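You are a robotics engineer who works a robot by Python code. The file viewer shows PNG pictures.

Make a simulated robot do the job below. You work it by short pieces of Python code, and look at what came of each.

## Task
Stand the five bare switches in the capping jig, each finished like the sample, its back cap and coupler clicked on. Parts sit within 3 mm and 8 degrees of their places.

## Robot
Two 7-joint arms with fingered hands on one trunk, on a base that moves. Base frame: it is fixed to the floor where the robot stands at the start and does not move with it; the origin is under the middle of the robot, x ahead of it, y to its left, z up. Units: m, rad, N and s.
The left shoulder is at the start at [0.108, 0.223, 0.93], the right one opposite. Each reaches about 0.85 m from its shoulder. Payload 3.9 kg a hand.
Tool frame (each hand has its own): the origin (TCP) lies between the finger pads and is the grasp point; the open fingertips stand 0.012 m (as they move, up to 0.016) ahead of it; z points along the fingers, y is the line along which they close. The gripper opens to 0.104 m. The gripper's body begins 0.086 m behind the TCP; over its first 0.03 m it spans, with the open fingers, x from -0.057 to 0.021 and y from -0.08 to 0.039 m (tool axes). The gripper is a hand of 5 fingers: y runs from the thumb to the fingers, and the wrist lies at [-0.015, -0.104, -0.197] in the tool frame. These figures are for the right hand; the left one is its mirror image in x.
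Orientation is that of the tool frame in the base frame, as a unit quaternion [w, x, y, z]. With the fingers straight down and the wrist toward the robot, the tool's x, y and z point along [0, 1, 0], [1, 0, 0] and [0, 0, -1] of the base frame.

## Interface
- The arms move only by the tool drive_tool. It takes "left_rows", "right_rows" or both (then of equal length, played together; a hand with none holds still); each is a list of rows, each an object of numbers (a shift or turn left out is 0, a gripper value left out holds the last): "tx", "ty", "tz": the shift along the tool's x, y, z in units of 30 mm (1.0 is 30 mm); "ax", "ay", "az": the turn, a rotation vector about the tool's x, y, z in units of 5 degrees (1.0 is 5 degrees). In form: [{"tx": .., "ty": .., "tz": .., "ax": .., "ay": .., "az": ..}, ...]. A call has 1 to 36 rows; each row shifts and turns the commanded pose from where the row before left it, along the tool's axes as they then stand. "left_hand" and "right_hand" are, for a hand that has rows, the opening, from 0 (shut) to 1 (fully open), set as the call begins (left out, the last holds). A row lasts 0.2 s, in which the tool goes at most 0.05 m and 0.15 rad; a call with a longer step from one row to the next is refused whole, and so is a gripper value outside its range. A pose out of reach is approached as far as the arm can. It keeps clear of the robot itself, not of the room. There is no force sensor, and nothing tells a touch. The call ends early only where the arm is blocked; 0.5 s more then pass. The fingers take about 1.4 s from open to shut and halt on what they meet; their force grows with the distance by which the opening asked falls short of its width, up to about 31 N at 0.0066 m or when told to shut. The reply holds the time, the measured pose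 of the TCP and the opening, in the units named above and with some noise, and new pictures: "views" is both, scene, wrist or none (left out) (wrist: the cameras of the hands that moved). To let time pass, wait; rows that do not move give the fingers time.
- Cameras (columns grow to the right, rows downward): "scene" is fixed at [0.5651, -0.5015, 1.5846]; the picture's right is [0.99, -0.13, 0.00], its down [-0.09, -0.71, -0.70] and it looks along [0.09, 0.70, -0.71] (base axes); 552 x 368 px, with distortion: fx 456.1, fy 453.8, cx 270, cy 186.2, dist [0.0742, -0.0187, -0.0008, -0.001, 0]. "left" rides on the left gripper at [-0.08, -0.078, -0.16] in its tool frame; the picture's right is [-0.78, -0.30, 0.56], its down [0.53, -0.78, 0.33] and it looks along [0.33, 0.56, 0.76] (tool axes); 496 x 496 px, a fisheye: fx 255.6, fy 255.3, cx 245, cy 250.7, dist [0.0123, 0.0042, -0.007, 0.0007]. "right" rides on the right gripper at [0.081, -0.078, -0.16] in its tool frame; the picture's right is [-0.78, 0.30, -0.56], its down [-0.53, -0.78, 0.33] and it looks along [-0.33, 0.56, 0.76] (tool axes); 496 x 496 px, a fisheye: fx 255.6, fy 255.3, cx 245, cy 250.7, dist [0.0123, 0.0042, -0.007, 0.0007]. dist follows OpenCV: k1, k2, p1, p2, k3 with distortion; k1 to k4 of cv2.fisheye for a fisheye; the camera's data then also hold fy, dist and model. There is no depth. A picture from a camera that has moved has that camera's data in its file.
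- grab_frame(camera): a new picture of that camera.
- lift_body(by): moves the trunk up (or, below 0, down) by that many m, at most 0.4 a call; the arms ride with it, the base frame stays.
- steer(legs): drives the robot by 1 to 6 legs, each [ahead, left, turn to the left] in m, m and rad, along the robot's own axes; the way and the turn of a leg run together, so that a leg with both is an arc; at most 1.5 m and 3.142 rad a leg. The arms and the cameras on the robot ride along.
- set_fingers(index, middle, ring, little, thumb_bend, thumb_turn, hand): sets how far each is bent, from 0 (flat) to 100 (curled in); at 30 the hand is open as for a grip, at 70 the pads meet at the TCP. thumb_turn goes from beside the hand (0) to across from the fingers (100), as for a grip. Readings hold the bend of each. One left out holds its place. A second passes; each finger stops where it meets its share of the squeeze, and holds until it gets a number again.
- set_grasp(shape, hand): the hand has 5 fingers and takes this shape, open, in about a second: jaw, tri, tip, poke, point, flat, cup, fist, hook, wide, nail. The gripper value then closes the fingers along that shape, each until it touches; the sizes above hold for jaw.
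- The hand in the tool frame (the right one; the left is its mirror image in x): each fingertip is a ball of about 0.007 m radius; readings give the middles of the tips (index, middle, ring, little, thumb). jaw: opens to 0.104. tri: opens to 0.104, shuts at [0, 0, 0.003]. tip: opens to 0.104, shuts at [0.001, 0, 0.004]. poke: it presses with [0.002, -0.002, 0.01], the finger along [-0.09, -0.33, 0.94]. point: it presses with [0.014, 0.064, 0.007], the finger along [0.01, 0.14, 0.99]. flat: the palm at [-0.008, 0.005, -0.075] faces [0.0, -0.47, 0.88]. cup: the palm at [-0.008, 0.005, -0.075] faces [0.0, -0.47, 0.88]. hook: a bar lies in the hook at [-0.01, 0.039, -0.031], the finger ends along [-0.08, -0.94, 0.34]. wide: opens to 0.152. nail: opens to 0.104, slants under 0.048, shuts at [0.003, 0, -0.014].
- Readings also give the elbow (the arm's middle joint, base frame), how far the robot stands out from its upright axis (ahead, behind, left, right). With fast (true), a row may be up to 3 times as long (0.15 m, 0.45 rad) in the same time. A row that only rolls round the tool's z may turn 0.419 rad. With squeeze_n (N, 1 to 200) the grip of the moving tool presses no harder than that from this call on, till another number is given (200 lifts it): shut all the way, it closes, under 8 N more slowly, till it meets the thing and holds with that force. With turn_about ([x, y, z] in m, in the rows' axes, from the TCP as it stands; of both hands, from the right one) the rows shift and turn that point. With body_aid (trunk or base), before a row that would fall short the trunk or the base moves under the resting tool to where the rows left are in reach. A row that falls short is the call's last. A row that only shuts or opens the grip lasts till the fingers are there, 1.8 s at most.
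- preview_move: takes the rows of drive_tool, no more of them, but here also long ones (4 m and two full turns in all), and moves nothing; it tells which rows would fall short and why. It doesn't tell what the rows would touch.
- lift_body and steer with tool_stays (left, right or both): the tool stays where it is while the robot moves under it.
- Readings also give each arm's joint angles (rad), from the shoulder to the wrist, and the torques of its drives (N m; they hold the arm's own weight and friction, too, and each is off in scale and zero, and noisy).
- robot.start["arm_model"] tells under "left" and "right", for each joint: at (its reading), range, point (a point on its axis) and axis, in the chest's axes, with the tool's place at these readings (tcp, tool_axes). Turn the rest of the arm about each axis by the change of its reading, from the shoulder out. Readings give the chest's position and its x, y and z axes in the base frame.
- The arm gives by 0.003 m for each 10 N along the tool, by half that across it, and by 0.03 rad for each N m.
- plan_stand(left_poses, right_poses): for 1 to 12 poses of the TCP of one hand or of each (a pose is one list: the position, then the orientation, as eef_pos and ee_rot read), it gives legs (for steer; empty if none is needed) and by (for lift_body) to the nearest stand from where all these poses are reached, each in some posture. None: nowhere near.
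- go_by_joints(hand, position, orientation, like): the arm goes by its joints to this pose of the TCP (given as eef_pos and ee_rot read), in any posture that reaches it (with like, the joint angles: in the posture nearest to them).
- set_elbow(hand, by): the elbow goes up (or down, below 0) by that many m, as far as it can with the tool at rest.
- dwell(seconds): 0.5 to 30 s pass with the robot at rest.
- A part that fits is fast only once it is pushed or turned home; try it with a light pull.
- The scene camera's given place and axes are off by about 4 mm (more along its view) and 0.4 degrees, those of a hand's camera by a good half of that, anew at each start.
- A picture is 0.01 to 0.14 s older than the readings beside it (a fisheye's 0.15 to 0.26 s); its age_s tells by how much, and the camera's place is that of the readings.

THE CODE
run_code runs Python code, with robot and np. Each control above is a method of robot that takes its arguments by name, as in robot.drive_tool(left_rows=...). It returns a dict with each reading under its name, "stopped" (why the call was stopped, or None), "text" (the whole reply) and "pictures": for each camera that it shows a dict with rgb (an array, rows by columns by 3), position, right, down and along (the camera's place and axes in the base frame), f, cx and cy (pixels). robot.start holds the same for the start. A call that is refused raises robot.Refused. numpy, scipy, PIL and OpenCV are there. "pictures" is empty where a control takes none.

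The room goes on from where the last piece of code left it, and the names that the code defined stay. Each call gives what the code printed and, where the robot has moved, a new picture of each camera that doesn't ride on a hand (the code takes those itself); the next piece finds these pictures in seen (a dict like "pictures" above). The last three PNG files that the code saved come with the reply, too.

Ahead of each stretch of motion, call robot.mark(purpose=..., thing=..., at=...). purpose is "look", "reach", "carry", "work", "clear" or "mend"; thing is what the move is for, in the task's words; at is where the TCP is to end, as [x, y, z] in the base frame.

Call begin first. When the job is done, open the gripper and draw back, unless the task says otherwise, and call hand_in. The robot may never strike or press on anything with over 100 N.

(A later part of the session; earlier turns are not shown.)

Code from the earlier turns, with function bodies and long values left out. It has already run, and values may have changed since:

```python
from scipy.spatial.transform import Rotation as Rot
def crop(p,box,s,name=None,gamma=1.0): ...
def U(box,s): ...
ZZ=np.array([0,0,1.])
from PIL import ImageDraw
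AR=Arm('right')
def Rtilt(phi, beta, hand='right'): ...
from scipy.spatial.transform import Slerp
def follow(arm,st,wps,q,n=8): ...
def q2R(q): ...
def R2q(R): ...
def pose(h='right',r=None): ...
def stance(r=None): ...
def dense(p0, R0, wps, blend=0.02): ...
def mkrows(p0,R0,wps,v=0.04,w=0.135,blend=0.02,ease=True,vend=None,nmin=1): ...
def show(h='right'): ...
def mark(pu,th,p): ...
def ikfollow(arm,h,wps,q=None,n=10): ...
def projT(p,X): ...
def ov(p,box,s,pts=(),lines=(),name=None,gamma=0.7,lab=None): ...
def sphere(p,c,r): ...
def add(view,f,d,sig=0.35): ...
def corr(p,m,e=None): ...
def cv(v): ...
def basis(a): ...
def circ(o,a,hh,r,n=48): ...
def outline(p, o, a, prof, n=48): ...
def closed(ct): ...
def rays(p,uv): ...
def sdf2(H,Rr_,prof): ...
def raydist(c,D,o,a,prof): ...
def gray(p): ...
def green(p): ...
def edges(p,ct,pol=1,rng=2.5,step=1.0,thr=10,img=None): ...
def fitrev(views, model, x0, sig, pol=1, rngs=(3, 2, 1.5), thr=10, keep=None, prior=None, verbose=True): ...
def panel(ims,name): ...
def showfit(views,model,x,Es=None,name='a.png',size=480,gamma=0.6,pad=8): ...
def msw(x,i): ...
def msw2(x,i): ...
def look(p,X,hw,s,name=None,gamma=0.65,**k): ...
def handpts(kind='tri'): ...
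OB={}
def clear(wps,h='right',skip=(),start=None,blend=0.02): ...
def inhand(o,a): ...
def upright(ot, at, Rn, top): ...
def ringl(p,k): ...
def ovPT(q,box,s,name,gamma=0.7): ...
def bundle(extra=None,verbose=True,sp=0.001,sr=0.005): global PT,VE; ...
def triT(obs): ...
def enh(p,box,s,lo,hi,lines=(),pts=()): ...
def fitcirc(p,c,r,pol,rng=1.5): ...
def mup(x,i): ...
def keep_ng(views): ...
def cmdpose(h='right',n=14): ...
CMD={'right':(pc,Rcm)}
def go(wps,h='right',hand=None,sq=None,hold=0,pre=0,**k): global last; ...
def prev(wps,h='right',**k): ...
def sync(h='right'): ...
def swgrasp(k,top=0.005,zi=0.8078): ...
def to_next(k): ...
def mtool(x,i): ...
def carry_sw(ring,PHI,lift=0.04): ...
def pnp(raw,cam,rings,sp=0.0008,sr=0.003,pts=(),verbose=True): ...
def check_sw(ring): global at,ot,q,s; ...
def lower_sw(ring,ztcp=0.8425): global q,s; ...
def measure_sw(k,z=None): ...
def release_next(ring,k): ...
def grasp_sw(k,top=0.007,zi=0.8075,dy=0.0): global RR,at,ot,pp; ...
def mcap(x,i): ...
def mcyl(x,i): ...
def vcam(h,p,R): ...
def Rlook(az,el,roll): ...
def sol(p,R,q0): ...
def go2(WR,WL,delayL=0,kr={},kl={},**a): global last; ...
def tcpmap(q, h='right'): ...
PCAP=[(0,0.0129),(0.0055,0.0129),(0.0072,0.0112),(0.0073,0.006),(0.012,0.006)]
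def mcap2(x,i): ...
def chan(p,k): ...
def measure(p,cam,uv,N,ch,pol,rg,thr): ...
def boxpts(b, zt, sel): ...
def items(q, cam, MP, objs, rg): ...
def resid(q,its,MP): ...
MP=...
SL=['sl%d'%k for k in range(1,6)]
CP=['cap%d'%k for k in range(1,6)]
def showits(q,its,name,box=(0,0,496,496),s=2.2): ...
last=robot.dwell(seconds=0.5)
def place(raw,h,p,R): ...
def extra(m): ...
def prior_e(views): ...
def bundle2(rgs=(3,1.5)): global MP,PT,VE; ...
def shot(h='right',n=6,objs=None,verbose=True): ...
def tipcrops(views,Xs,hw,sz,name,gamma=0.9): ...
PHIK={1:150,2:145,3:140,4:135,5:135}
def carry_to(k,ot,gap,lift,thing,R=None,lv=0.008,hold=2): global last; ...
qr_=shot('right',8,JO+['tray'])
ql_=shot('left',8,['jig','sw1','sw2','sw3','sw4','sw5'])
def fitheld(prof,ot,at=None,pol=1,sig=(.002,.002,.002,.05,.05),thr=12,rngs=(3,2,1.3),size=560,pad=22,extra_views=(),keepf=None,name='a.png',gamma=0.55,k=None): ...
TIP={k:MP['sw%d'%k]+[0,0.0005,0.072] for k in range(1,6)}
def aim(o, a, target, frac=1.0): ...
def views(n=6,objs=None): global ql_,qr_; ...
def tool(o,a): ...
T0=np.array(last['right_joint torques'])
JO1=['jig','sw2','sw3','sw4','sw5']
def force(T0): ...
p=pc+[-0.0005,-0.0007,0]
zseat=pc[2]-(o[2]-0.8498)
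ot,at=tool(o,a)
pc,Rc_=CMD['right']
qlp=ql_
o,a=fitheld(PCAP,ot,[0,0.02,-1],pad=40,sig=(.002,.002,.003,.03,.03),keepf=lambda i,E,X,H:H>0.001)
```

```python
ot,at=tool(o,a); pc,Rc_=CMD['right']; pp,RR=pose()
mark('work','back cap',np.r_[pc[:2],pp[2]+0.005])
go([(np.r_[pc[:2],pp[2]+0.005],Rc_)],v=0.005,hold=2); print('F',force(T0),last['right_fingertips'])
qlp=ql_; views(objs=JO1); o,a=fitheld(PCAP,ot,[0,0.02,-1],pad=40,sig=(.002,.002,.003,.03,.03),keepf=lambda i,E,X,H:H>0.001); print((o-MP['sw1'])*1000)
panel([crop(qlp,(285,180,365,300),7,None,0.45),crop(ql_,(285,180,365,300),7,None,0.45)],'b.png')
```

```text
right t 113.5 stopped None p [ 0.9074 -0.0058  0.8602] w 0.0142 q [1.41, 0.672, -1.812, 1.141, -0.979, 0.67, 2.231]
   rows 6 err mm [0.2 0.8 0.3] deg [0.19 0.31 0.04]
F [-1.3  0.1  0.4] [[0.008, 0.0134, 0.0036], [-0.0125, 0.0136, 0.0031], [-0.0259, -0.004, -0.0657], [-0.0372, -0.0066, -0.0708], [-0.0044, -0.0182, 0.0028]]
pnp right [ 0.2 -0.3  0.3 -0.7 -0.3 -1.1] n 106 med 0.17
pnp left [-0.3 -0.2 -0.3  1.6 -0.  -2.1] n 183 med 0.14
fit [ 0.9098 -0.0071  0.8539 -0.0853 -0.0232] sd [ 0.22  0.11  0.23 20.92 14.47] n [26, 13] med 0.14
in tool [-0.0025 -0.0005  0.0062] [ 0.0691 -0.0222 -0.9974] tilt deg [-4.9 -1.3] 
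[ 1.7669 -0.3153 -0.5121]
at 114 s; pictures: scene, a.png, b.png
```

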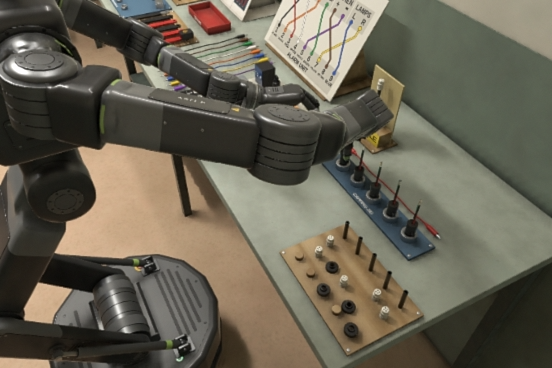

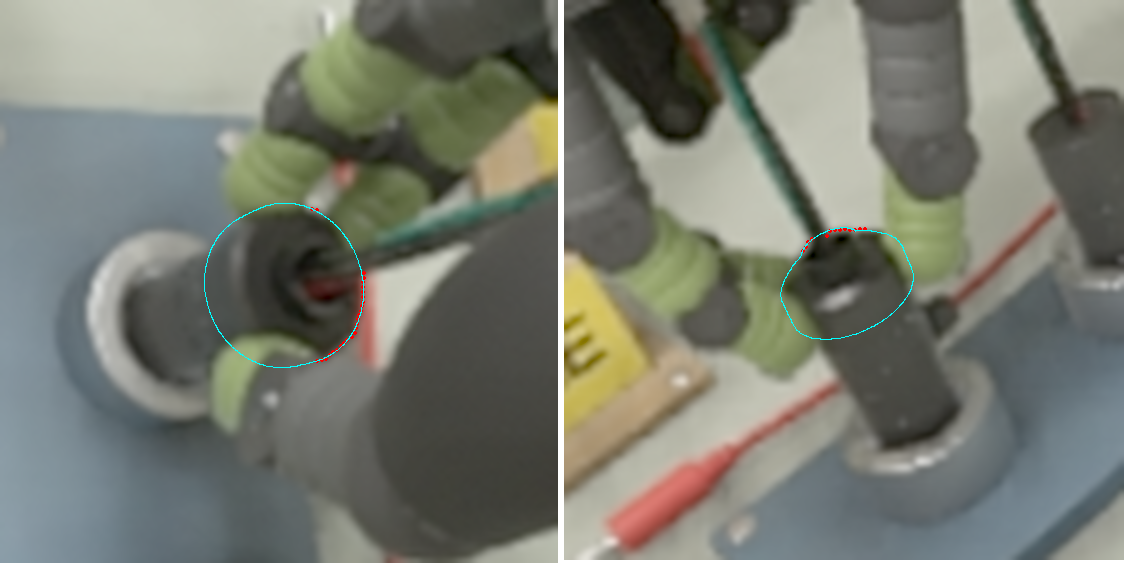

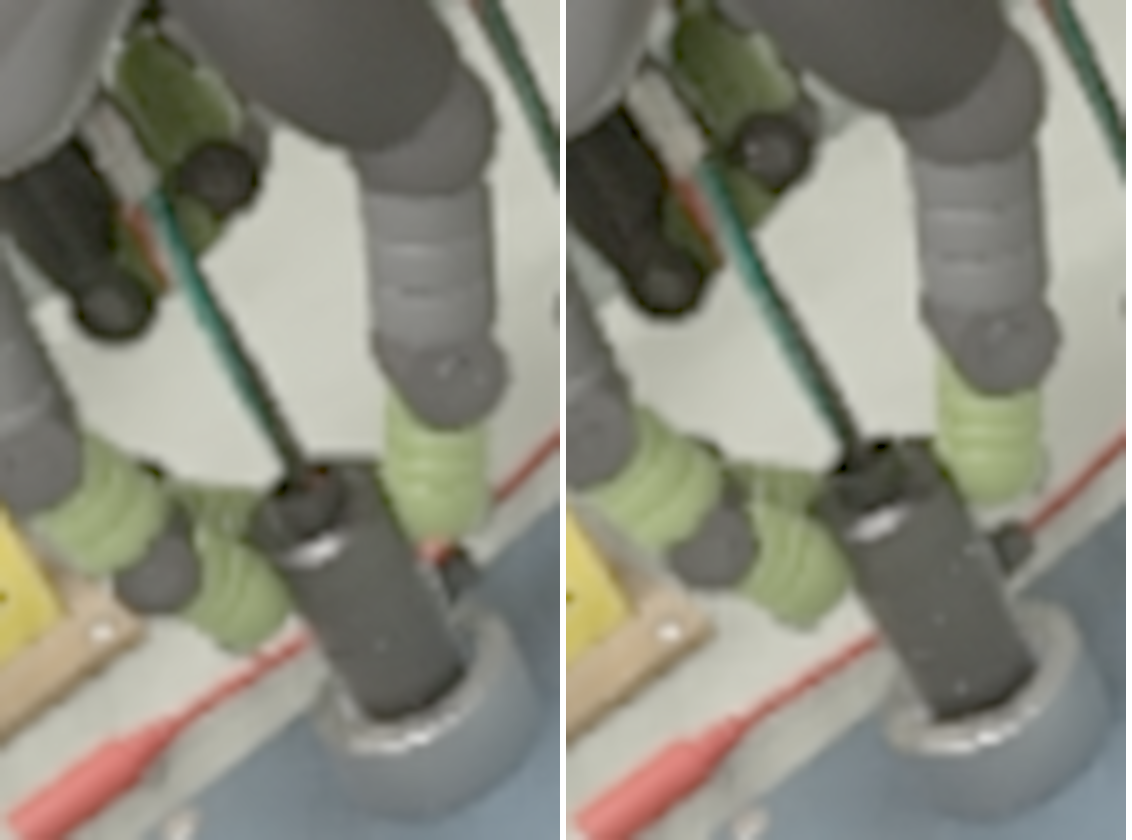

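```python
go([],hand=0.0,sq=4,hold=4); print(last['right_fingertips'])
qlp=ql_; views(objs=JO1)
panel([crop(qlp,(285,180,365,300),7,None,0.45),crop(ql_,(285,180,365,300),7,None,0.45)],'b.png')
```

```text
right t 114.7 stopped None p [ 0.9075 -0.0059  0.8601] w 0.017 q [1.41, 0.672, -1.812, 1.141, -0.979, 0.67, 2.231]
   rows 4 err mm [0.3 0.7 0.2] deg [0.25 0.16 0.04]
[[0.0087, 0.0141, 0.004], [-0.0097, 0.0156, 0.0047], [-0.0249, -0.0046, -0.0648], [-0.0372, -0.0066, -0.0708], [-0.0014, -0.0185, 0.0027]]
pnp right [ 0.4 -0.3  0.2 -0.9 -0.4 -1.5] n 109 med 0.19
pnp left [-0.2 -0.2 -0.2  1.6  0.4 -1.8] n 185 med 0.13
at 115 s; pictures: scene, b.png
```

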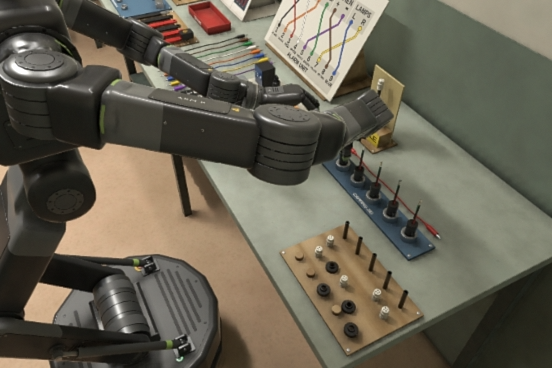

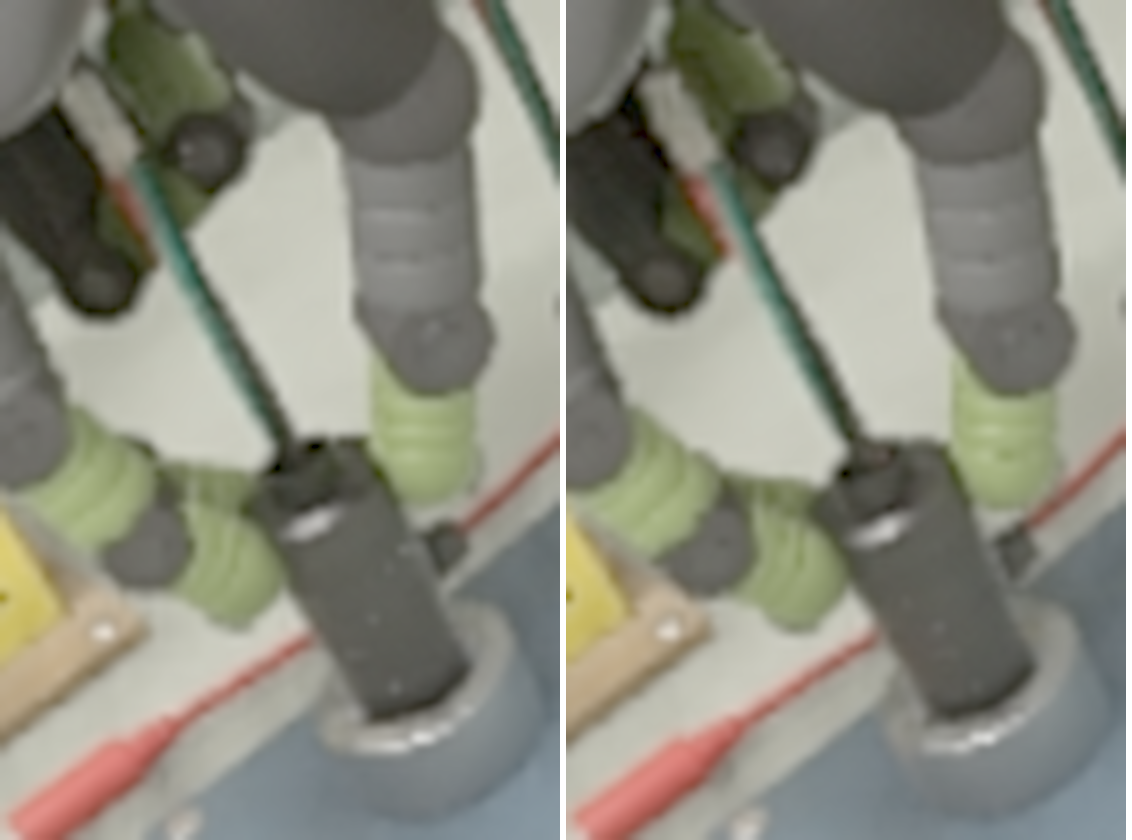

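```python
ub=U((200,0),3); p_=np.array([0.9105,-0.004,0.9432]); R_=Rtilt(150,0)
for n_,uv,x_ in [('itip',(218,580),0.009),('DIP',(172,565),0.011),('PIP',(100,517),0.012),('MCP',(28,385),0.012),('ttip',(313,525),0),('IP',(308,455),0),('tMCP',(275,345),0.003),('thenar',(200,265),0.003),('rPIP',(162,462),-0.027),('rDIP',(203,393),-0.026),('tnail',(340,535),0),('inail',(225,608),0.009)]:
    c_,D=rays(ql_,[ub(*uv)]); c_=R_.T@(c_-p_); D=R_.T@D[0]; print(n_,(c_+D*(x_-c_[0])/D[0]).round(4))
```

```text
itip [0.009  0.015  0.0021]
DIP [ 0.011   0.0241 -0.0092]
PIP [ 0.012   0.0344 -0.0333]
MCP [ 0.012   0.0294 -0.0786]
ttip [ 0.     -0.0175  0.003 ]
IP [ 0.     -0.0271 -0.0163]
tMCP [ 0.003  -0.0362 -0.0492]
thenar [ 0.003  -0.0311 -0.0805]
rPIP [-0.027   0.0185 -0.0365]
rDIP [-0.026  -0.0065 -0.0489]
tnail [ 0.     -0.0232  0.0097]
inail [0.009  0.0179 0.0109]
at 115 s; pictures: none, as the robot has not moved
```

```python
def handpts(yt=0.028,two=True):
    P_=[]
    def seg(a,b,r,n=4): 
        for t in np.linspace(0,1,n): P_.append(np.r_[np.array(a)*(1-t)+np.array(b)*t,r])
    for x in (-0.042,-0.02,0.005): seg((x,0.022,-0.085),(x,-0.045,-0.12),0.017)
    seg((-0.015,-0.045,-0.12),(-0.015,-0.104,-0.197),0.042); P_.append(np.array([-0.015,-0.104,-0.197,0.06])); P_.append(np.array([0.081,-0.078,-0.16,0.022]))
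    d=yt-0.015
    for x in ((-0.027,-0.043) if two else (-0.01,-0.027,-0.043)):
        seg((x,0.028,-0.08),(x,0.0185,-0.036),0.009); seg((x,0.0185,-0.036),(x,-0.0065,-0.048),0.008)
    seg((0,-yt-0.002,0.003),(0,-0.027-0.8*d,-0.016),0.009); seg((0,-0.027-0.8*d,-0.016),(0,-0.036-0.4*d,-0.049),0.011); seg((0,-0.036-0.4*d,-0.049),(0,-0.031,-0.09),0.016)
    for x in ((0.0095,-0.0095) if two else (0.003,)):
        seg((x,yt,0.004),(x,0.024+0.9*d,-0.009),0.0078); seg((x,0.024+0.9*d,-0.009),(x,0.034+0.6*d,-0.033),0.009); seg((x,0.034+0.6*d,-0.033),(x,0.03,-0.079),0.01)
    return np.array(P_)
HP=handpts()
for k in range(1,6):
    OB['cap%d'%k]=(*MP['cap%d'%k][:2],0.013,MP['cap%d'%k][2]+0.007); OB['col%d'%k]=(*MP['cap%d'%k][:2],0.006,MP['cap%d'%k][2]+0.012)
    OB['peg%d'%k]=(0.676-0.0003*(k-1),-0.1927-0.046*(k-1),0.0085,0.8145); OB['co%d'%k]=(*PT['co%d'%k][:2],0.008,0.83); OB['sl%d'%k]=(*MP['sl%d'%k][:2],0.004,0.858)
    OB['w%d'%k]=(*MP['sw%d'%k][:2],0.003,0.927); OB['sw%d'%k]=(*MP['sw%d'%k][:2],0.013,0.858)
def gone(*n):
    for k in n: OB.pop(k,None)
gone('cap1','col1')
def clr_at(p,R,skip): return clear([(np.array(p),R)],start=(np.array(p)+[0,0,0.03],R),skip=skip)
for k in (3,5,2,4):
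    for phi in (110,125,140,155,170,185): 
        pg=MP['cap%d'%k]+[0,0,0.0075]; print(k,phi,clr_at(pg,Rtilt(phi,0),('cap%d'%k,'col%d'%k)+(('peg%d'%k,) if k%2 else ())))
for k in (2,3,4,5): print(k,clr_at(MP['sw%d'%k]+[0,0,0.0],Rtilt(PHIK[k],0),('sw%d'%k,'w%d'%k,'ring%d'%k)))
```

```text
3 110 {'co3': -7, 'table': 6, 'cap2': 8, 'col2': 11, 'peg2': 20}
3 125 {'co3': 2, 'table': 6, 'cap2': 9, 'col2': 11, 'peg2': 12}
3 140 {'peg2': 5, 'table': 6, 'cap2': 8, 'col2': 10, 'co3': 11}
3 155 {'peg2': 0, 'peg4': 5, 'table': 6, 'cap2': 8, 'col2': 11}
3 170 {'peg4': 0, 'peg2': 0, 'table': 6, 'cap2': 12, 'cap4': 14}
3 185 {'peg4': -1, 'peg2': 1, 'table': 6, 'cap4': 8, 'col4': 13}
5 110 {'cap4': 3, 'table': 6, 'col4': 9, 'co5': 18, 'peg4': 20}
5 125 {'cap4': -1, 'col4': 3, 'table': 6, 'peg4': 12, 'co5': 23}
5 140 {'cap4': -1, 'col4': 2, 'peg4': 5, 'table': 6, 'co5': 24}
5 155 {'peg4': 0, 'cap4': 0, 'col4': 3, 'table': 6, 'co5': 21}
5 170 {'cap4': -1, 'peg4': 0, 'col4': 2, 'table': 6, 'co5': 23}
5 185 {'peg4': 1, 'cap4': 1, 'table': 6, 'col4': 7, 'co5': 31}
2 110 {'table': 1, 'peg2': 6, 'cap3': 8, 'sl2': 10, 'col3': 12}
2 125 {'table': 1, 'cap3': 4, 'co1': 6, 'col3': 7, 'peg3': 10}
2 140 {'table': 1, 'co1': 4, 'cap3': 5, 'co2': 6, 'co3': 7}
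2 155 {'co2': -3, 'co3': -2, 'table': 1, 'co1': 5, 'sl2': 7}
2 170 {'co3': -11, 'co2': -9, 'table': 1, 'co1': 4, 'sl2': 9}
2 185 {'co3': -11, 'co2': -9, 'table': 1, 'co1': 9, 'sl2': 12}
4 110 {'peg4': -3, 'table': 1, 'co4': 6, 'cap5': 10, 'co3': 10}
4 125 {'co3': 1, 'table': 1, 'cap5': 2, 'peg4': 4, 'col5': 6}
4 140 {'co3': -5, 'cap5': -4, 'col5': -1, 'peg5': 0, 'table': 1}
4 155 {'cap5': -5, 'col5': -2, 'co3': -2, 'peg5': -1, 'table': 1}
4 170 {'co3': -5, 'cap5': -1, 'table': 1, 'col5': 3, 'cap3': 4}
4 185 {'cap3': -1, 'co3': -1, 'table': 1, 'col3': 4, 'peg3': 4}
2 {'w3': 9, 'sw1': 9, 'w1': 15, 'sw3': 17, 'ring1': 24}
3 {'w4': 10, 'sw2': 12, 'w2': 18, 'sw4': 20, 'ring2': 25}
4 {'w5': 12, 'sw3': 14, 'w3': 21, 'sw5': 22, 'ring3': 26}
5 {'sw4': 13, 'w4': 21, 'ring4': 26, 'table': 42, 'sw3': 72}
at 115 s; pictures: none, as the robot has not moved
```

```python
def leave_to(k,pg,Rg,thing_prev,thing,down=0.0,opening=0.36,above=0.03,ztop=0.95,open_rows=2):
    pc,Rc_=CMD['right']
    if down: mark('work',thing_prev,pc-[0,0,down]); go([(pc-[0,0,down],Rc_)],nmin=2); pc=CMD['right'][0]
    up=np.r_[pc[:2],max(ztop,pc[2]+0.025)]; mid=up*0.55+pg*0.45; mid[2]=max(up[2]-0.01,0.92)
    W=[(up,Rc_),(mid,Slerp([0,1],Rot.from_matrix([Rc_,Rg]))(0.5).as_matrix()),(pg+[0,0,above+0.035],Rg),(pg+[0,0,above],Rg)]
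    print(clear(W[1:],start=W[0],blend=0.008)); assert prev(W+[(pg,Rg)])
    mark('clear',thing_prev,up); go([],hand=opening,hold=open_rows)
    mark('reach',thing,pg); go(W,v=0.035,vend=0.014,blend=0.008,hold=2)
def trayobjs(): return ['tray','jig']+[n for n in SL+CP if n in OB]
def find_cap(k):
    global qr_
    qr_=shot('right',5,[n for n in trayobjs() if n!='cap%d'%k]); pm,Rm=tcpmap(qr_); print('map-cmd',((pm-CMD['right'][0])*1000).round(1))
    x,Es=fitrev([qr_],mcap2,MP['cap%d'%k],[.002,.002,.0001],thr=15,rngs=(2.5,1.5),keep=keep_ng([qr_])); print('was',MP['cap%d'%k]); 
    return x,showfit([qr_],mcap2,x,Es,None,size=480,pad=35)[0]
def side(k,hw=45,s_=5,dz=0.03):
    return look(ql_,MP['sw%d'%k]+[0,0,dz],hw,s_,gamma=0.55)
Rg=Rtilt(138,0); pg=MP['cap3']+[0,0,0.0075]+Rg[:,1]*0.0
leave_to(1,pg,Rg,'back cap','back cap',down=0.0035)
x,im=find_cap(3); ql_=shot('left',6,JO1)
mod=lambda x,i:(x[:3],np.array([x[3],x[4],1.0]),PCAP); sN=shot('scene',6)
xc,Es=fitrev([ql_,sN],mod,[*MP['sw1'][:2],0.851,0,0],[.002,.002,.002,.02,.02],thr=12,keep=lambda i,E,X,H:H>0.001); print((xc[:3]-MP['sw1'])*1000)
panel([im,side(1,55,4.4),showfit([ql_],mod,xc,Es,None,size=480,pad=15)[0]],'a.png')
```

```text
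right t 115.4 stopped None p [ 0.9074 -0.005   0.8574] w 0.016 q [1.405, 0.672, -1.812, 1.14, -0.979, 0.665, 2.229]
   rows 2 err mm [0.1 1.6 1. ] deg [0.25 0.16 0.04]
{'w1': 10, 'co3': 15, 'cap3': 23, 'col3': 24, 'peg2': 25}
14 ['every row is in reach']
right t 117.3 stopped None p [ 0.9072 -0.0051  0.8575] w 0.0375 q [1.405, 0.672, -1.812, 1.14, -0.979, 0.665, 2.229]
   rows 2 err mm [-0.1  1.6  1.1] deg [0.25 0.16 0.04]
right t 121.9 stopped None p [ 0.6762 -0.2854  0.8477] w 0.038 q [1.45, 1.578, -1.997, 1.621, -0.838, 0.66, 1.833]
   rows 19 err mm [ 0.6 -0.7 -0.2] deg [ 0.24 -0.28  0.12]
pnp right [ 0.  -0.1 -1.6  0.7 -1.5  0.6] n 242 med 0.23
map-cmd [-0.6 -0.7  1. ]
fit [ 0.6756 -0.2848  0.8104] sd [0.09 0.07 0.11] n [65] med 0.18
was [ 0.6756 -0.2848  0.8104]
pnp left [-0.2 -0.2 -0.1  1.3  0.2 -1.7] n 188 med 0.13
fit [ 0.9083 -0.0064  0.8501 -0.0333  0.0077] sd [ 0.28  0.12  0.19 26.59 13.79] n [41, 17] med 0.12
[ 0.2171  0.3721 -4.307 ]
at 122 s; pictures: scene, a.png
```

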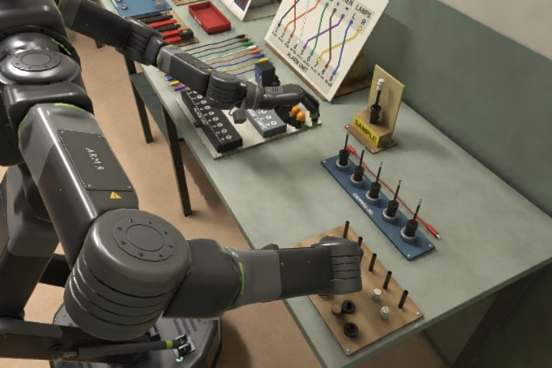

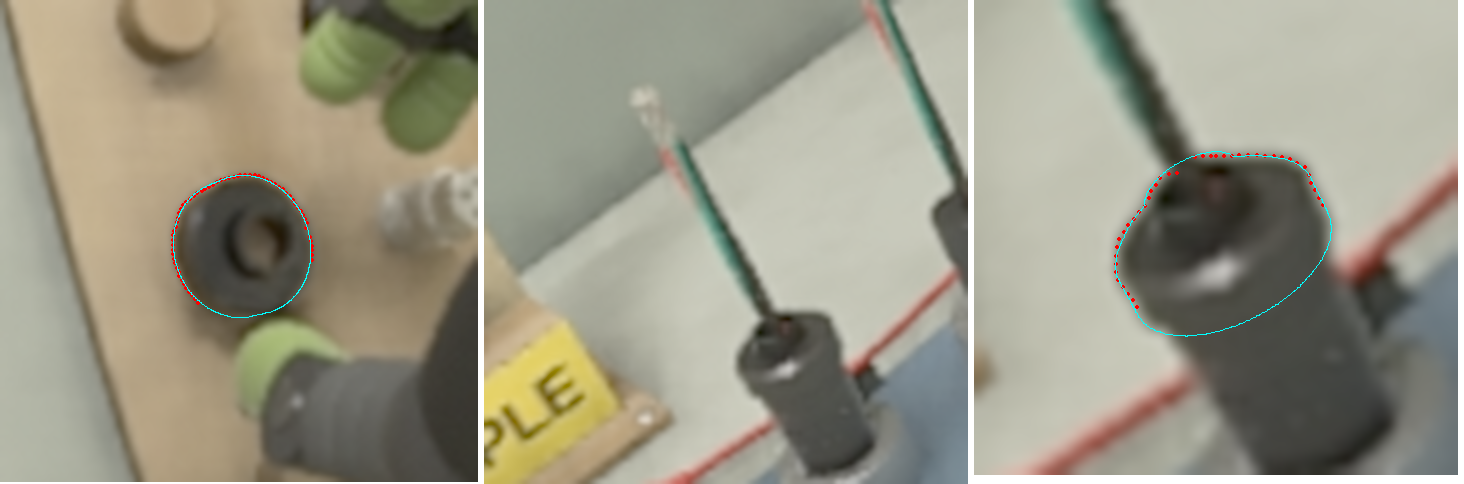

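```python
def grip_cap(k,Rg,dz=0.0068,sq=15):
    global qr_
    pg=MP['cap%d'%k]+[0,0,dz]+Rg[:,1]*0.0005
    mark('reach','back cap',pg); go([(pg,Rg)],v=0.014,vend=0.006); go([],hand=0.0,sq=sq,hold=3); print(last['right_fingertips'])
    gone('cap%d'%k,'col%d'%k)
    qr_=shot('right',4,trayobjs()); pm,Rm=tcpmap(qr_)
    x,Es=fitrev([qr_],mcap2,MP['cap%d'%k],[.002,.002,.0003],thr=12,rngs=(2.5,1.5),keep=keep_ng([qr_])); ot=Rm.T@(x-pm); print('in tool',ot)
    showfit([qr_],mcap2,x,Es,'b.png',size=420,pad=25); return ot
ot=grip_cap(3,Rg)
assert 0.012<last['right_gripper_width']<0.022
ot=ot*[0.5,0.5,1]+[0,-0.0002,-0.0005]
carry_to(3,ot,0.004,0.016,'back cap')
JO=['jig','sw2','sw3','sw4','sw5']
views(); o,a=fitheld(PCAP,ot,[0,0.04,-1],k=3); print('map-cmd',((tcpmap(qr_)[0]-CMD['right'][0])*1000).round(1))
```

```text
right t 123.2 stopped None p [ 0.6764 -0.2848  0.8181] w 0.0379 q [1.381, 1.518, -2.03, 1.567, -0.714, 0.588, 1.707]
   rows 5 err mm [ 0.5 -0.4  0.9] deg [ 0.39 -0.24  0.12]
right t 124.3 stopped None p [ 0.6776 -0.286   0.8182] w 0.0135 q [1.384, 1.518, -2.028, 1.566, -0.723, 0.593, 1.714]
   rows 3 err mm [ 1.7 -1.6  1. ] deg [ 0.29 -0.18  0.12]
[[0.0096, 0.0134, 0.005], [-0.009, 0.0141, 0.0045], [-0.0247, -0.0075, -0.0543], [-0.0362, -0.0082, -0.0617], [-0.0006, -0.0227, 0.0037]]
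pnp right [-0.6 -0.7 -1.8 -2.1 -2.8 -0.9] n 233 med 0.27
fit [ 0.6749 -0.2878  0.8105] sd [0.21 0.11 0.32] n [42] med 0.08
in tool [-0.0008 -0.002   0.0086]
{'co3': 10, 'peg2': 12, 'w3': 14, 'cap2': 16, 'peg3': 17}
12 ['every row is in reach']
right t 128.2 stopped None p [ 0.9097 -0.1298  0.9373] w 0.0135 q [1.588, 0.887, -1.878, 1.168, -0.953, 0.794, 2.29]
err [ 1.2 -0.2 -1.1] [[0.0086, 0.0117, 0.0052], [-0.0096, 0.0133, 0.0032], [-0.0249, -0.0043, -0.0653], [-0.0366, -0.0052, -0.0703], [0.0017, -0.0207, 0.0033]]
pnp right [ 0.3  0.3 -1.  -0.3  0.6 -0.3] n 230 med 0.21
pnp left [ 0.  -0.  -0.2  0.2  1.2 -1.1] n 187 med 0.15
fit [ 0.9093 -0.1329  0.931  -0.0031  0.0775] sd [ 0.12  0.08  0.14 11.41 15.48] n [53, 31] med 0.18
in tool [-0.0015 -0.0019  0.0072] [ 0.0527  0.0628 -0.9966] tilt deg [-0.2  4.4] ('to tip mm', array([ 1.3, -2.2,  4.6]))
map-cmd [ 0.9 -0.9 -0.2]
at 128 s; pictures: scene, b.png, a.png
```

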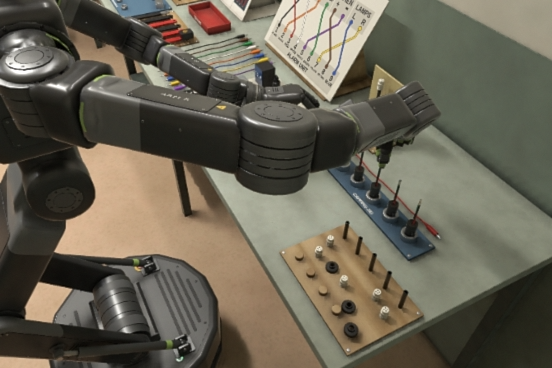

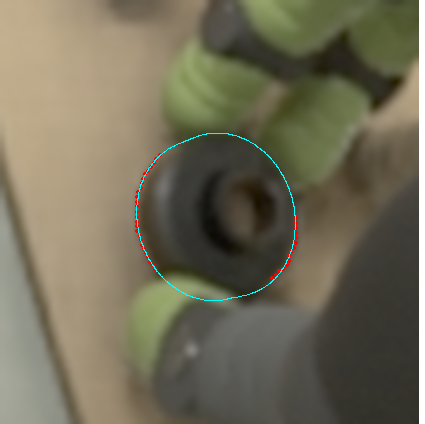

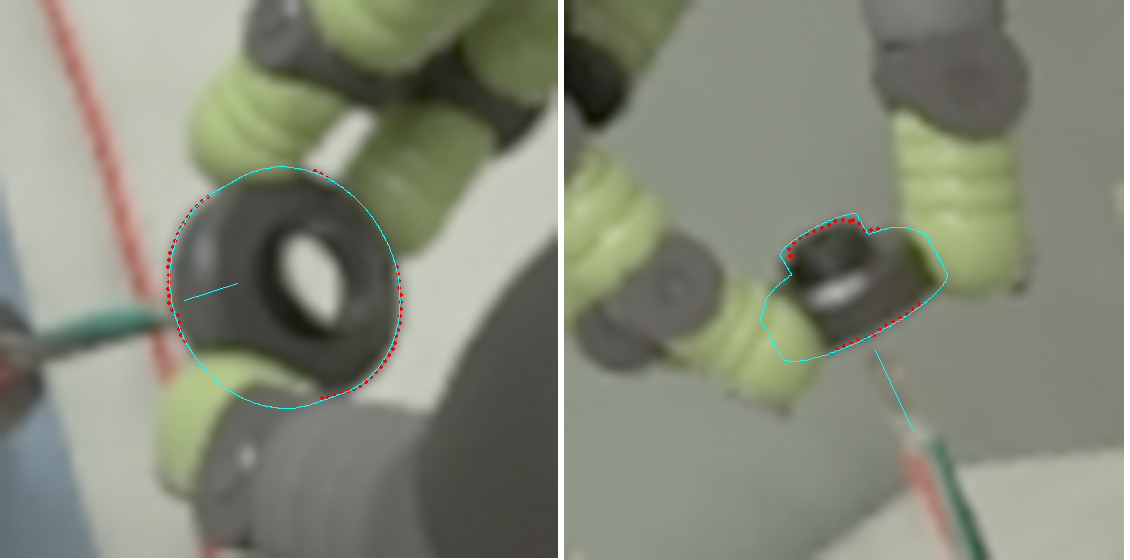

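```python
def aim(o,a,target,frac=0.8,keep=0.6):
    pm,Rm=tcpmap(qr_); pc,Rc_=CMD['right']; dR=Rot.from_rotvec(np.cross(a,ZZ)*frac).as_matrix()
    return np.array(target)-dR@(o-pm)-keep*(pm-pc),dR@Rc_
def thread_cap(k):
    global o,a,ot,at
    ot,at=tool(o,a); p,R=aim(o,a,TIP[k]+[0,0,0.0])
    mark('carry','back cap',p-[0,0,0.07]); go([(p+[0,0,0.001],R),(p-[0,0,0.022],R)],v=0.005,w=0.04,blend=0.0005,hold=2)
    views(); o,a=fitheld(PCAP,ot,at,k=k,pad=30); print('map-cmd',((tcpmap(qr_)[0]-CMD['right'][0])*1000).round(1))
thread_cap(3)
```

```text
right t 130.9 stopped None p [ 0.9091 -0.1271  0.911 ] w 0.0136 q [1.489, 0.876, -1.817, 1.107, -0.864, 0.785, 2.185]
   rows 10 err mm [ 1.5  1.2 -0.9] deg [ 0.58  0.13 -0.14]
pnp right [ 0.3 -0.6 -0.2  0.2  1.3  0.3] n 209 med 0.19
pnp left [-0.  -0.1 -0.4 -0.   1.2 -0.9] n 188 med 0.19
fit [ 0.9099 -0.129   0.9045 -0.02    0.0377] sd [ 0.15  0.1   0.17 13.39 18.22] n [51, 23] med 0.16
in tool [-0.0022 -0.0019  0.0071] [ 0.0886  0.0687 -0.9937] tilt deg [-1.1  2.2] ('to tip mm', array([  1.9,   1.7, -21.9]))
map-cmd [ 1.9  1.5 -0.1]
at 131 s; pictures: scene, a.png
```

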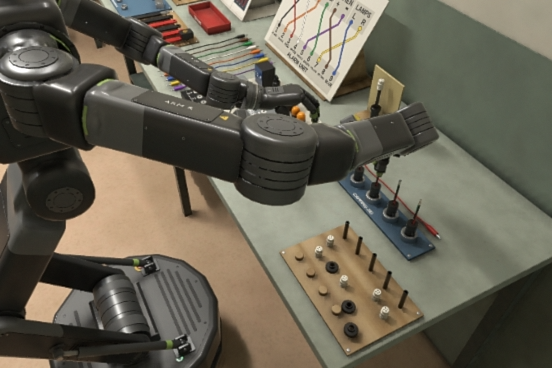

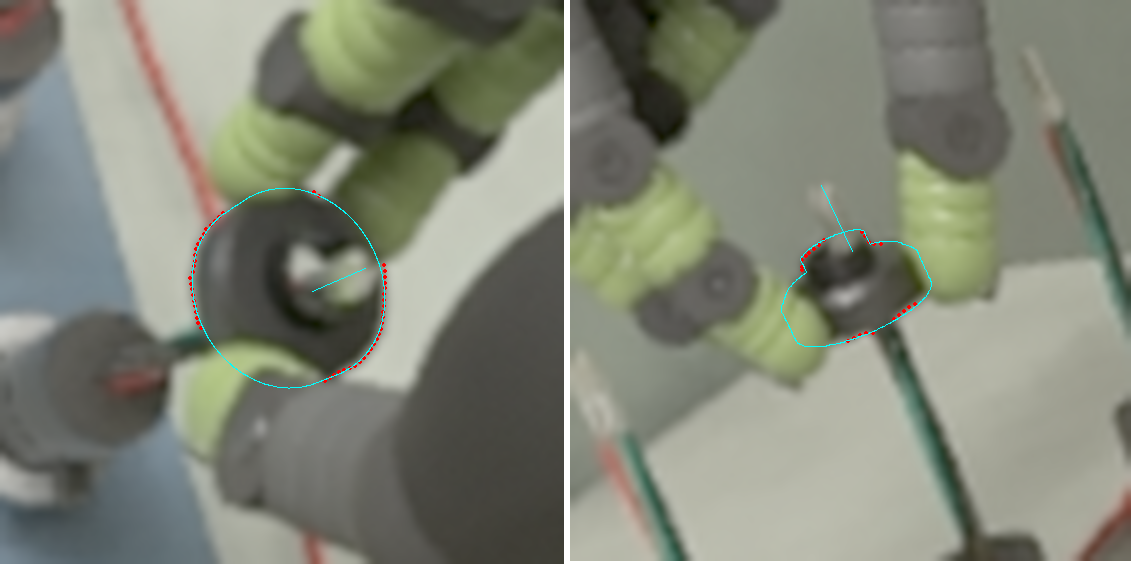

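```python
def others(k): return ['jig']+['sw%d'%j for j in range(1,6) if j!=k and j not in CAPPED]
CAPPED={1}
def seat_cap(k,over=0.005):
    global o,a,ot,at,T0
    ot,at=tool(o,a); p,R=aim(o,a,MP['sw%d'%k]+[0,0,0.002],0.6,0.4)
    mark('carry','back cap',p); go([(p,R)],v=0.014,vend=0.005,hold=2); T0=np.array(last['right_joint torques'])
    views(objs=others(k)); pm,Rm=tcpmap(qr_); o=pm+Rm@ot; d=MP['sw%d'%k]-o; print('to switch',(-d*1000).round(1))
    pc,Rc_=CMD['right']; p=pc+d*[0.6,0.6,0]; zseat=pc[2]+d[2]-0.0043
    mark('work','back cap',np.r_[p[:2],zseat])
    go([(p-[0,0,0.001],Rc_),(np.r_[p[:2],zseat-over],Rc_)],v=0.003,blend=0.0005,hand=0.0,sq=28,hold=2); print('F',force(T0),last['right_fingertips'])
    views(objs=others(k)); o,a=fitheld(PCAP,ot+[0,0,-0.001],[0,0.02,-1],pad=40,size=450,sig=(.002,.002,.003,.03,.03),keepf=lambda i,E,X,H:H>0.001); print('cap-switch',((o-MP['sw%d'%k])*1000).round(1))
seat_cap(3)
```

```text
right t 132.6 stopped None p [ 0.9088 -0.1302  0.8649] w 0.0136 q [1.367, 0.829, -1.77, 1.002, -0.803, 0.768, 2.07]
   rows 8 err mm [ 1.9 -0.4  1.1] deg [-0.08 -0.14 -0.13]
pnp right [-1.  -0.1 -0.2  3.  -1.3  0.6] n 154 med 0.14
pnp left [-0.1 -0.  -0.3 -0.   1.2 -1.2] n 163 med 0.15
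to switch [ 0.2 -0.1  2.9]
right t 134.3 stopped None p [ 0.909  -0.1299  0.8557] w 0.012 q [1.34, 0.81, -1.756, 0.963, -0.789, 0.768, 2.039]
   rows 8 err mm [ 2.2 -0.2  4.1] deg [ 0.12 -0.25 -0.14]
F [-2.2 -1.1 11.2] [[0.0102, 0.0115, 0.0037], [-0.0078, 0.0139, 0.0032], [-0.0249, -0.0043, -0.0653], [-0.0367, -0.0061, -0.0705], [0.0015, -0.0188, 0.0032]]
pnp right [-0.2 -0.3 -0.2  1.5  0.8 -0.9] n 155 med 0.19
pnp left [-0.2  0.1 -0.4 -0.   1.3 -1.4] n 157 med 0.14
fit [ 0.9086 -0.1309  0.8504 -0.027   0.0121] sd [ 0.22  0.13  0.25 19.75 22.82] n [27, 16] med 0.14
in tool [-0.0009 -0.0018  0.0055] [ 0.091   0.0529 -0.9944] tilt deg [-1.5  0.7] 
cap-switch [ 0.6  0.3 -4. ]
at 134 s; pictures: scene, a.png
```

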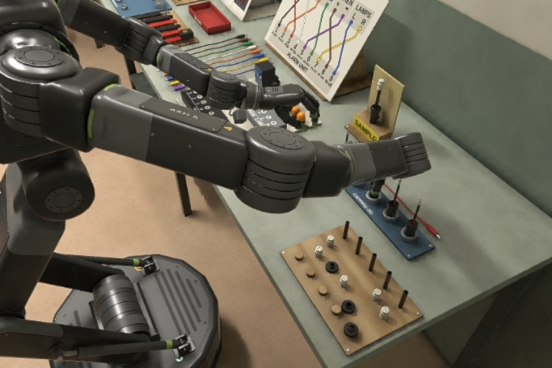

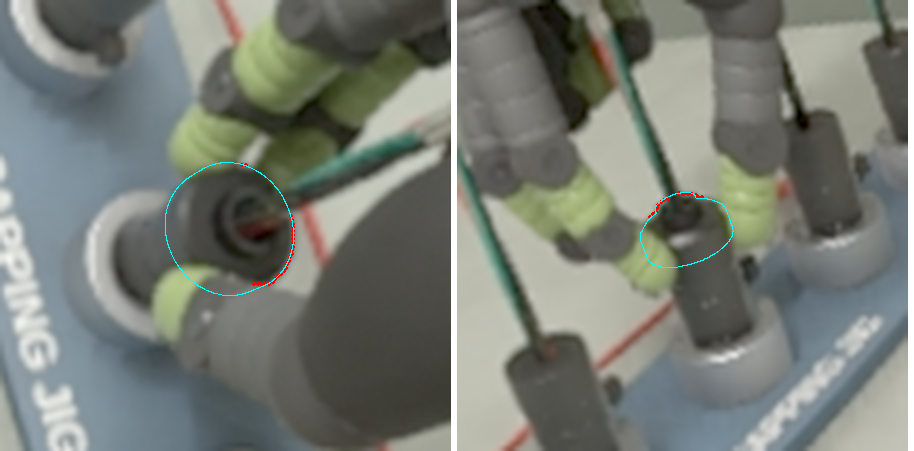

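```python
def pull_test(k,thing,sq=5,dz=0.005,zc=0.025,hw=42):
    global ql_
    pc,Rc_=CMD['right']; pp,RR=pose(); qlp=ql_
    mark('work',thing,np.r_[pc[:2],pp[2]+dz])
    go([(np.r_[pc[:2],pp[2]+dz],Rc_)],v=0.004,hand=0.0,sq=sq,hold=2)
    ql_=shot('left',6,others(k)); c=projT(qlp,MP['sw%d'%k]+[0,0,zc])[0]; box=(c[0]-hw*0.8,c[1]-hw*1.3,c[0]+hw*0.8,c[1]+hw*1.3); s_=300/hw
    ims=[crop(p_,box,s_,None,0.5) for p_ in (qlp,ql_)]
    for im in ims:
        d=ImageDraw.Draw(im)
        for y in range(60,im.height,60): d.line([(0,y),(im.width,y)],fill=(0,255,255),width=1) if False else d.line([(0,y),(10,y)],fill='red')
    panel(ims,'b.png')
pull_test(3,'back cap')
```

```text
right t 135.9 stopped None p [ 0.9081 -0.1301  0.8598] w 0.0143 q [1.356, 0.826, -1.765, 0.995, -0.801, 0.764, 2.061]
   rows 6 err mm [ 1.3 -0.4 -0.9] deg [-0.02 -0.04 -0.13]
pnp left [ 0.  -0.  -0.3  0.   0.8 -1.5] n 159 med 0.13
at 136 s; pictures: scene, b.png
```

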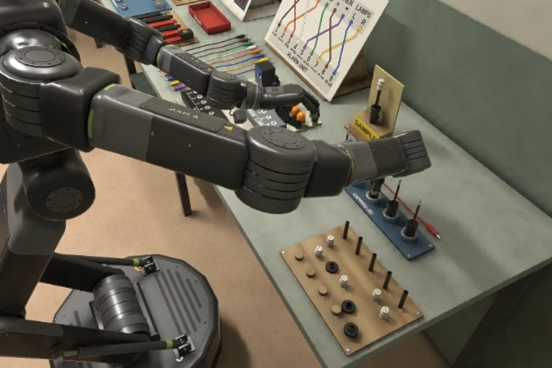

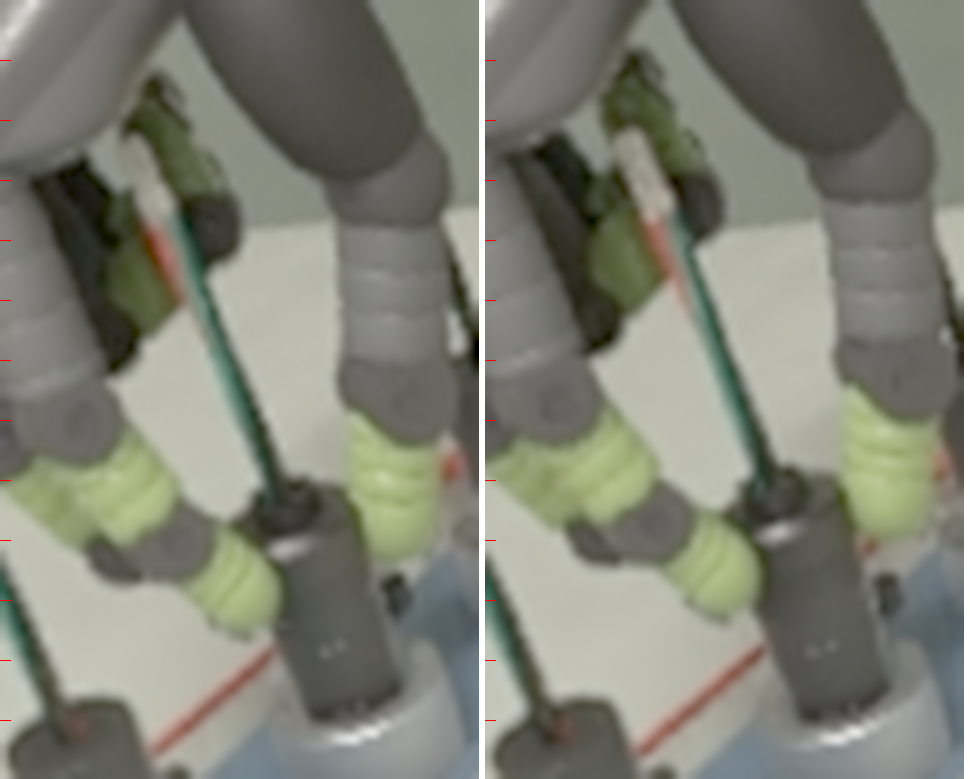

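```python
pull_test(3,'back cap',dz=0.004)
```

```text
right t 136.6 stopped None p [ 0.9082 -0.1292  0.8629] w 0.0143 q [1.363, 0.827, -1.768, 1.0, -0.805, 0.766, 2.07]
   rows 3 err mm [ 1.4  0.5 -0.9] deg [-0.02 -0.04 -0.13]
pnp left [-0.   0.  -0.3 -0.1  0.9 -1.2] n 158 med 0.14
at 137 s; pictures: scene, b.png
```

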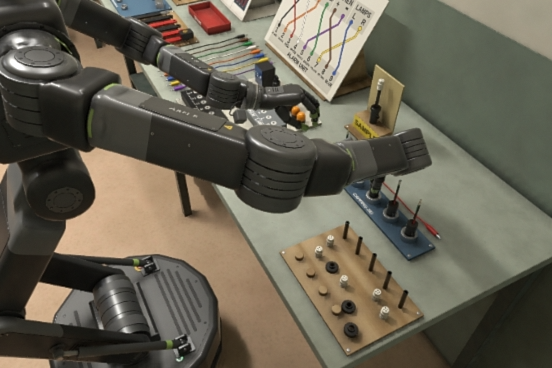

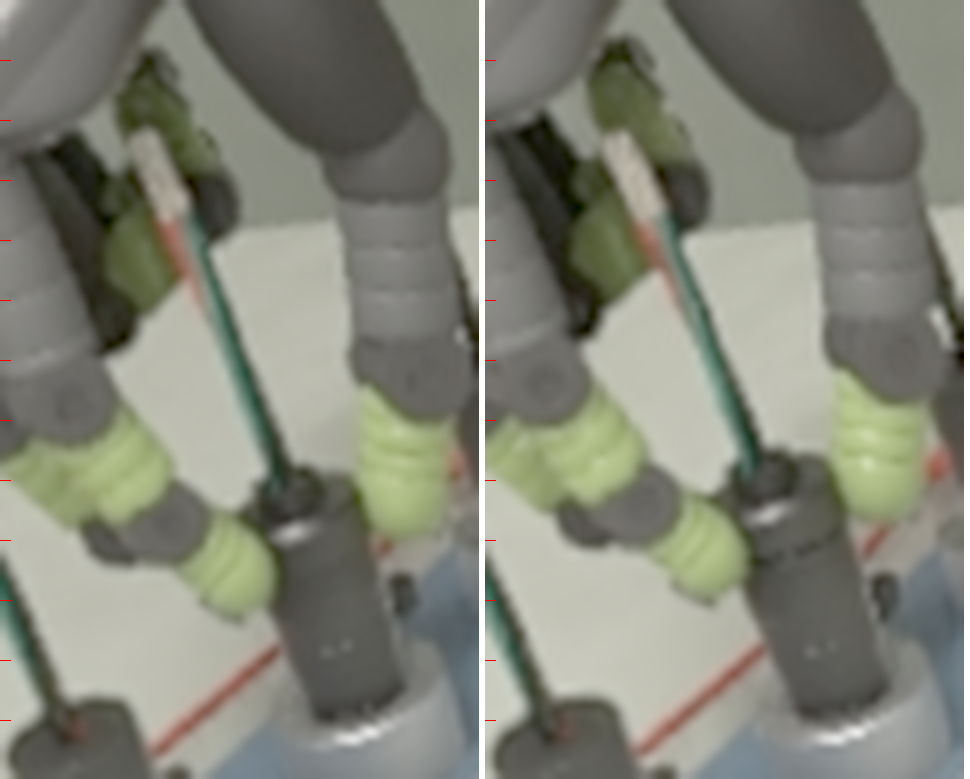

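```python
def press_cap(k,over=0.008,relift=0.0):
    global o,a
    pm,Rm=tcpmap(qr_); d=MP['sw%d'%k]-o; pc,Rc_=CMD['right']; p=pc+d*[0.6,0.6,0]; zseat=pc[2]+d[2]-0.0043
    mark('work','back cap',np.r_[p[:2],zseat]); W=([(p+[0,0,relift],Rc_)] if relift else [(p-[0,0,0.001],Rc_)])+[(np.r_[p[:2],zseat-over],Rc_)]
    go(W,v=0.003,blend=0.0,hand=0.0,sq=31,hold=2); print('F',force(T0),last['right_fingertips'])
    views(objs=others(k)); o,a=fitheld(PCAP,ot+[0,0,-0.002],[0,0.02,-1],pad=40,size=450,sig=(.002,.002,.003,.03,.03),keepf=lambda i,E,X,H:H>0.001); print('cap-switch',((o-MP['sw%d'%k])*1000).round(1))
views(objs=others(3)); o,a=fitheld(PCAP,ot,[0.05,0.04,-1],pad=40,size=450,sig=(.002,.002,.003,.03,.03),keepf=lambda i,E,X,H:H>0.001,name='c.png'); print('cap-switch',((o-MP['sw3'])*1000).round(1)); ot,at=tool(o,a)
press_cap(3,0.008,0.003)
```

```text
pnp right [-0.1 -0.4 -0.6  2.   0.8 -0.1] n 151 med 0.19
pnp left [-0.1 -0.  -0.2 -0.3  1.1 -1.1] n 158 med 0.15
fit [ 0.9073 -0.1307  0.8559  0.0056  0.0256] sd [ 0.2   0.11  0.24 16.9  18.82] n [30, 14] med 0.08
in tool [-0.0013 -0.0025  0.0075] [ 0.0766  0.0806 -0.9938] tilt deg [0.3 1.5] 
cap-switch [-0.7  0.5  1.5]
right t 139.1 stopped None p [ 0.9111 -0.123   0.8524] w 0.0003 q [1.332, 0.805, -1.751, 0.965, -0.785, 0.766, 2.035]
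   rows 10 err mm [3.9 7.  2.4] deg [0.46 0.07 0.44]
F [ 5.9 10.7  0.7] [[0.0075, 0.0072, 0.0041], [-0.0082, 0.0031, 0.0015], [-0.0248, -0.0034, -0.065], [-0.037, -0.0062, -0.0701], [0.0094, 0.0035, -0.0022]]
pnp right [-1.7 -0.5 -0.3  1.1  0.1  0.1] n 157 med 0.19
pnp left [-0.1  0.4  0.7 -2.  -1.5 -1.2] n 162 med 0.16
fit [ 0.909  -0.1241  0.8461  0.0288 -0.0779] sd [ 1.71  1.75  2.16 29.98 29.98] n [1, 0] med 0.01
in tool [-0.0013 -0.0026  0.0057] [ 0.      0.0201 -0.9998] tilt deg [ 1.6 -4.4] 
cap-switch [ 1.   7.1 -8.3]
at 139 s; pictures: scene, c.png, a.png
```

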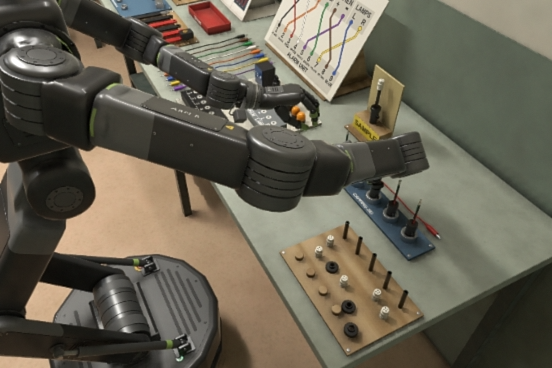

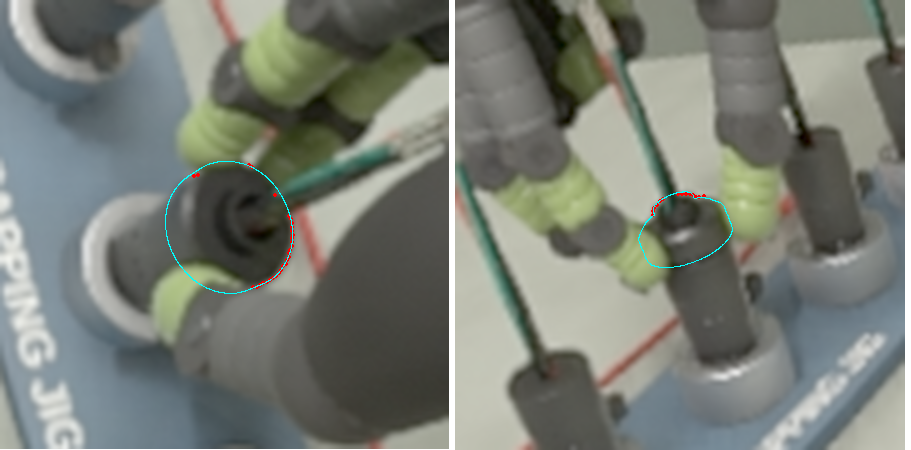

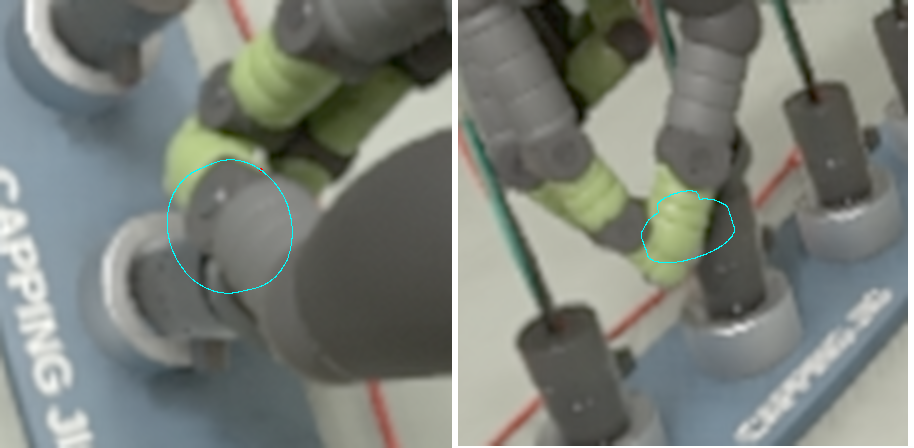

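```python
sN=shot('scene',8)
panel([look(ql_,MP['sw3']+[0,0,0.015],50,6,gamma=0.5),look(qr_,MP['sw3'],60,5,gamma=0.5)],'a.png'); look(sN,MP['sw3'],35,10,'b.png',gamma=0.5)
pm,Rm=tcpmap(qr_); print(Rm.T@(MP['sw3']-pm))
```

```text
[-0.0045 -0.0082 -0.0032]
at 139 s; pictures: a.png, b.png
```

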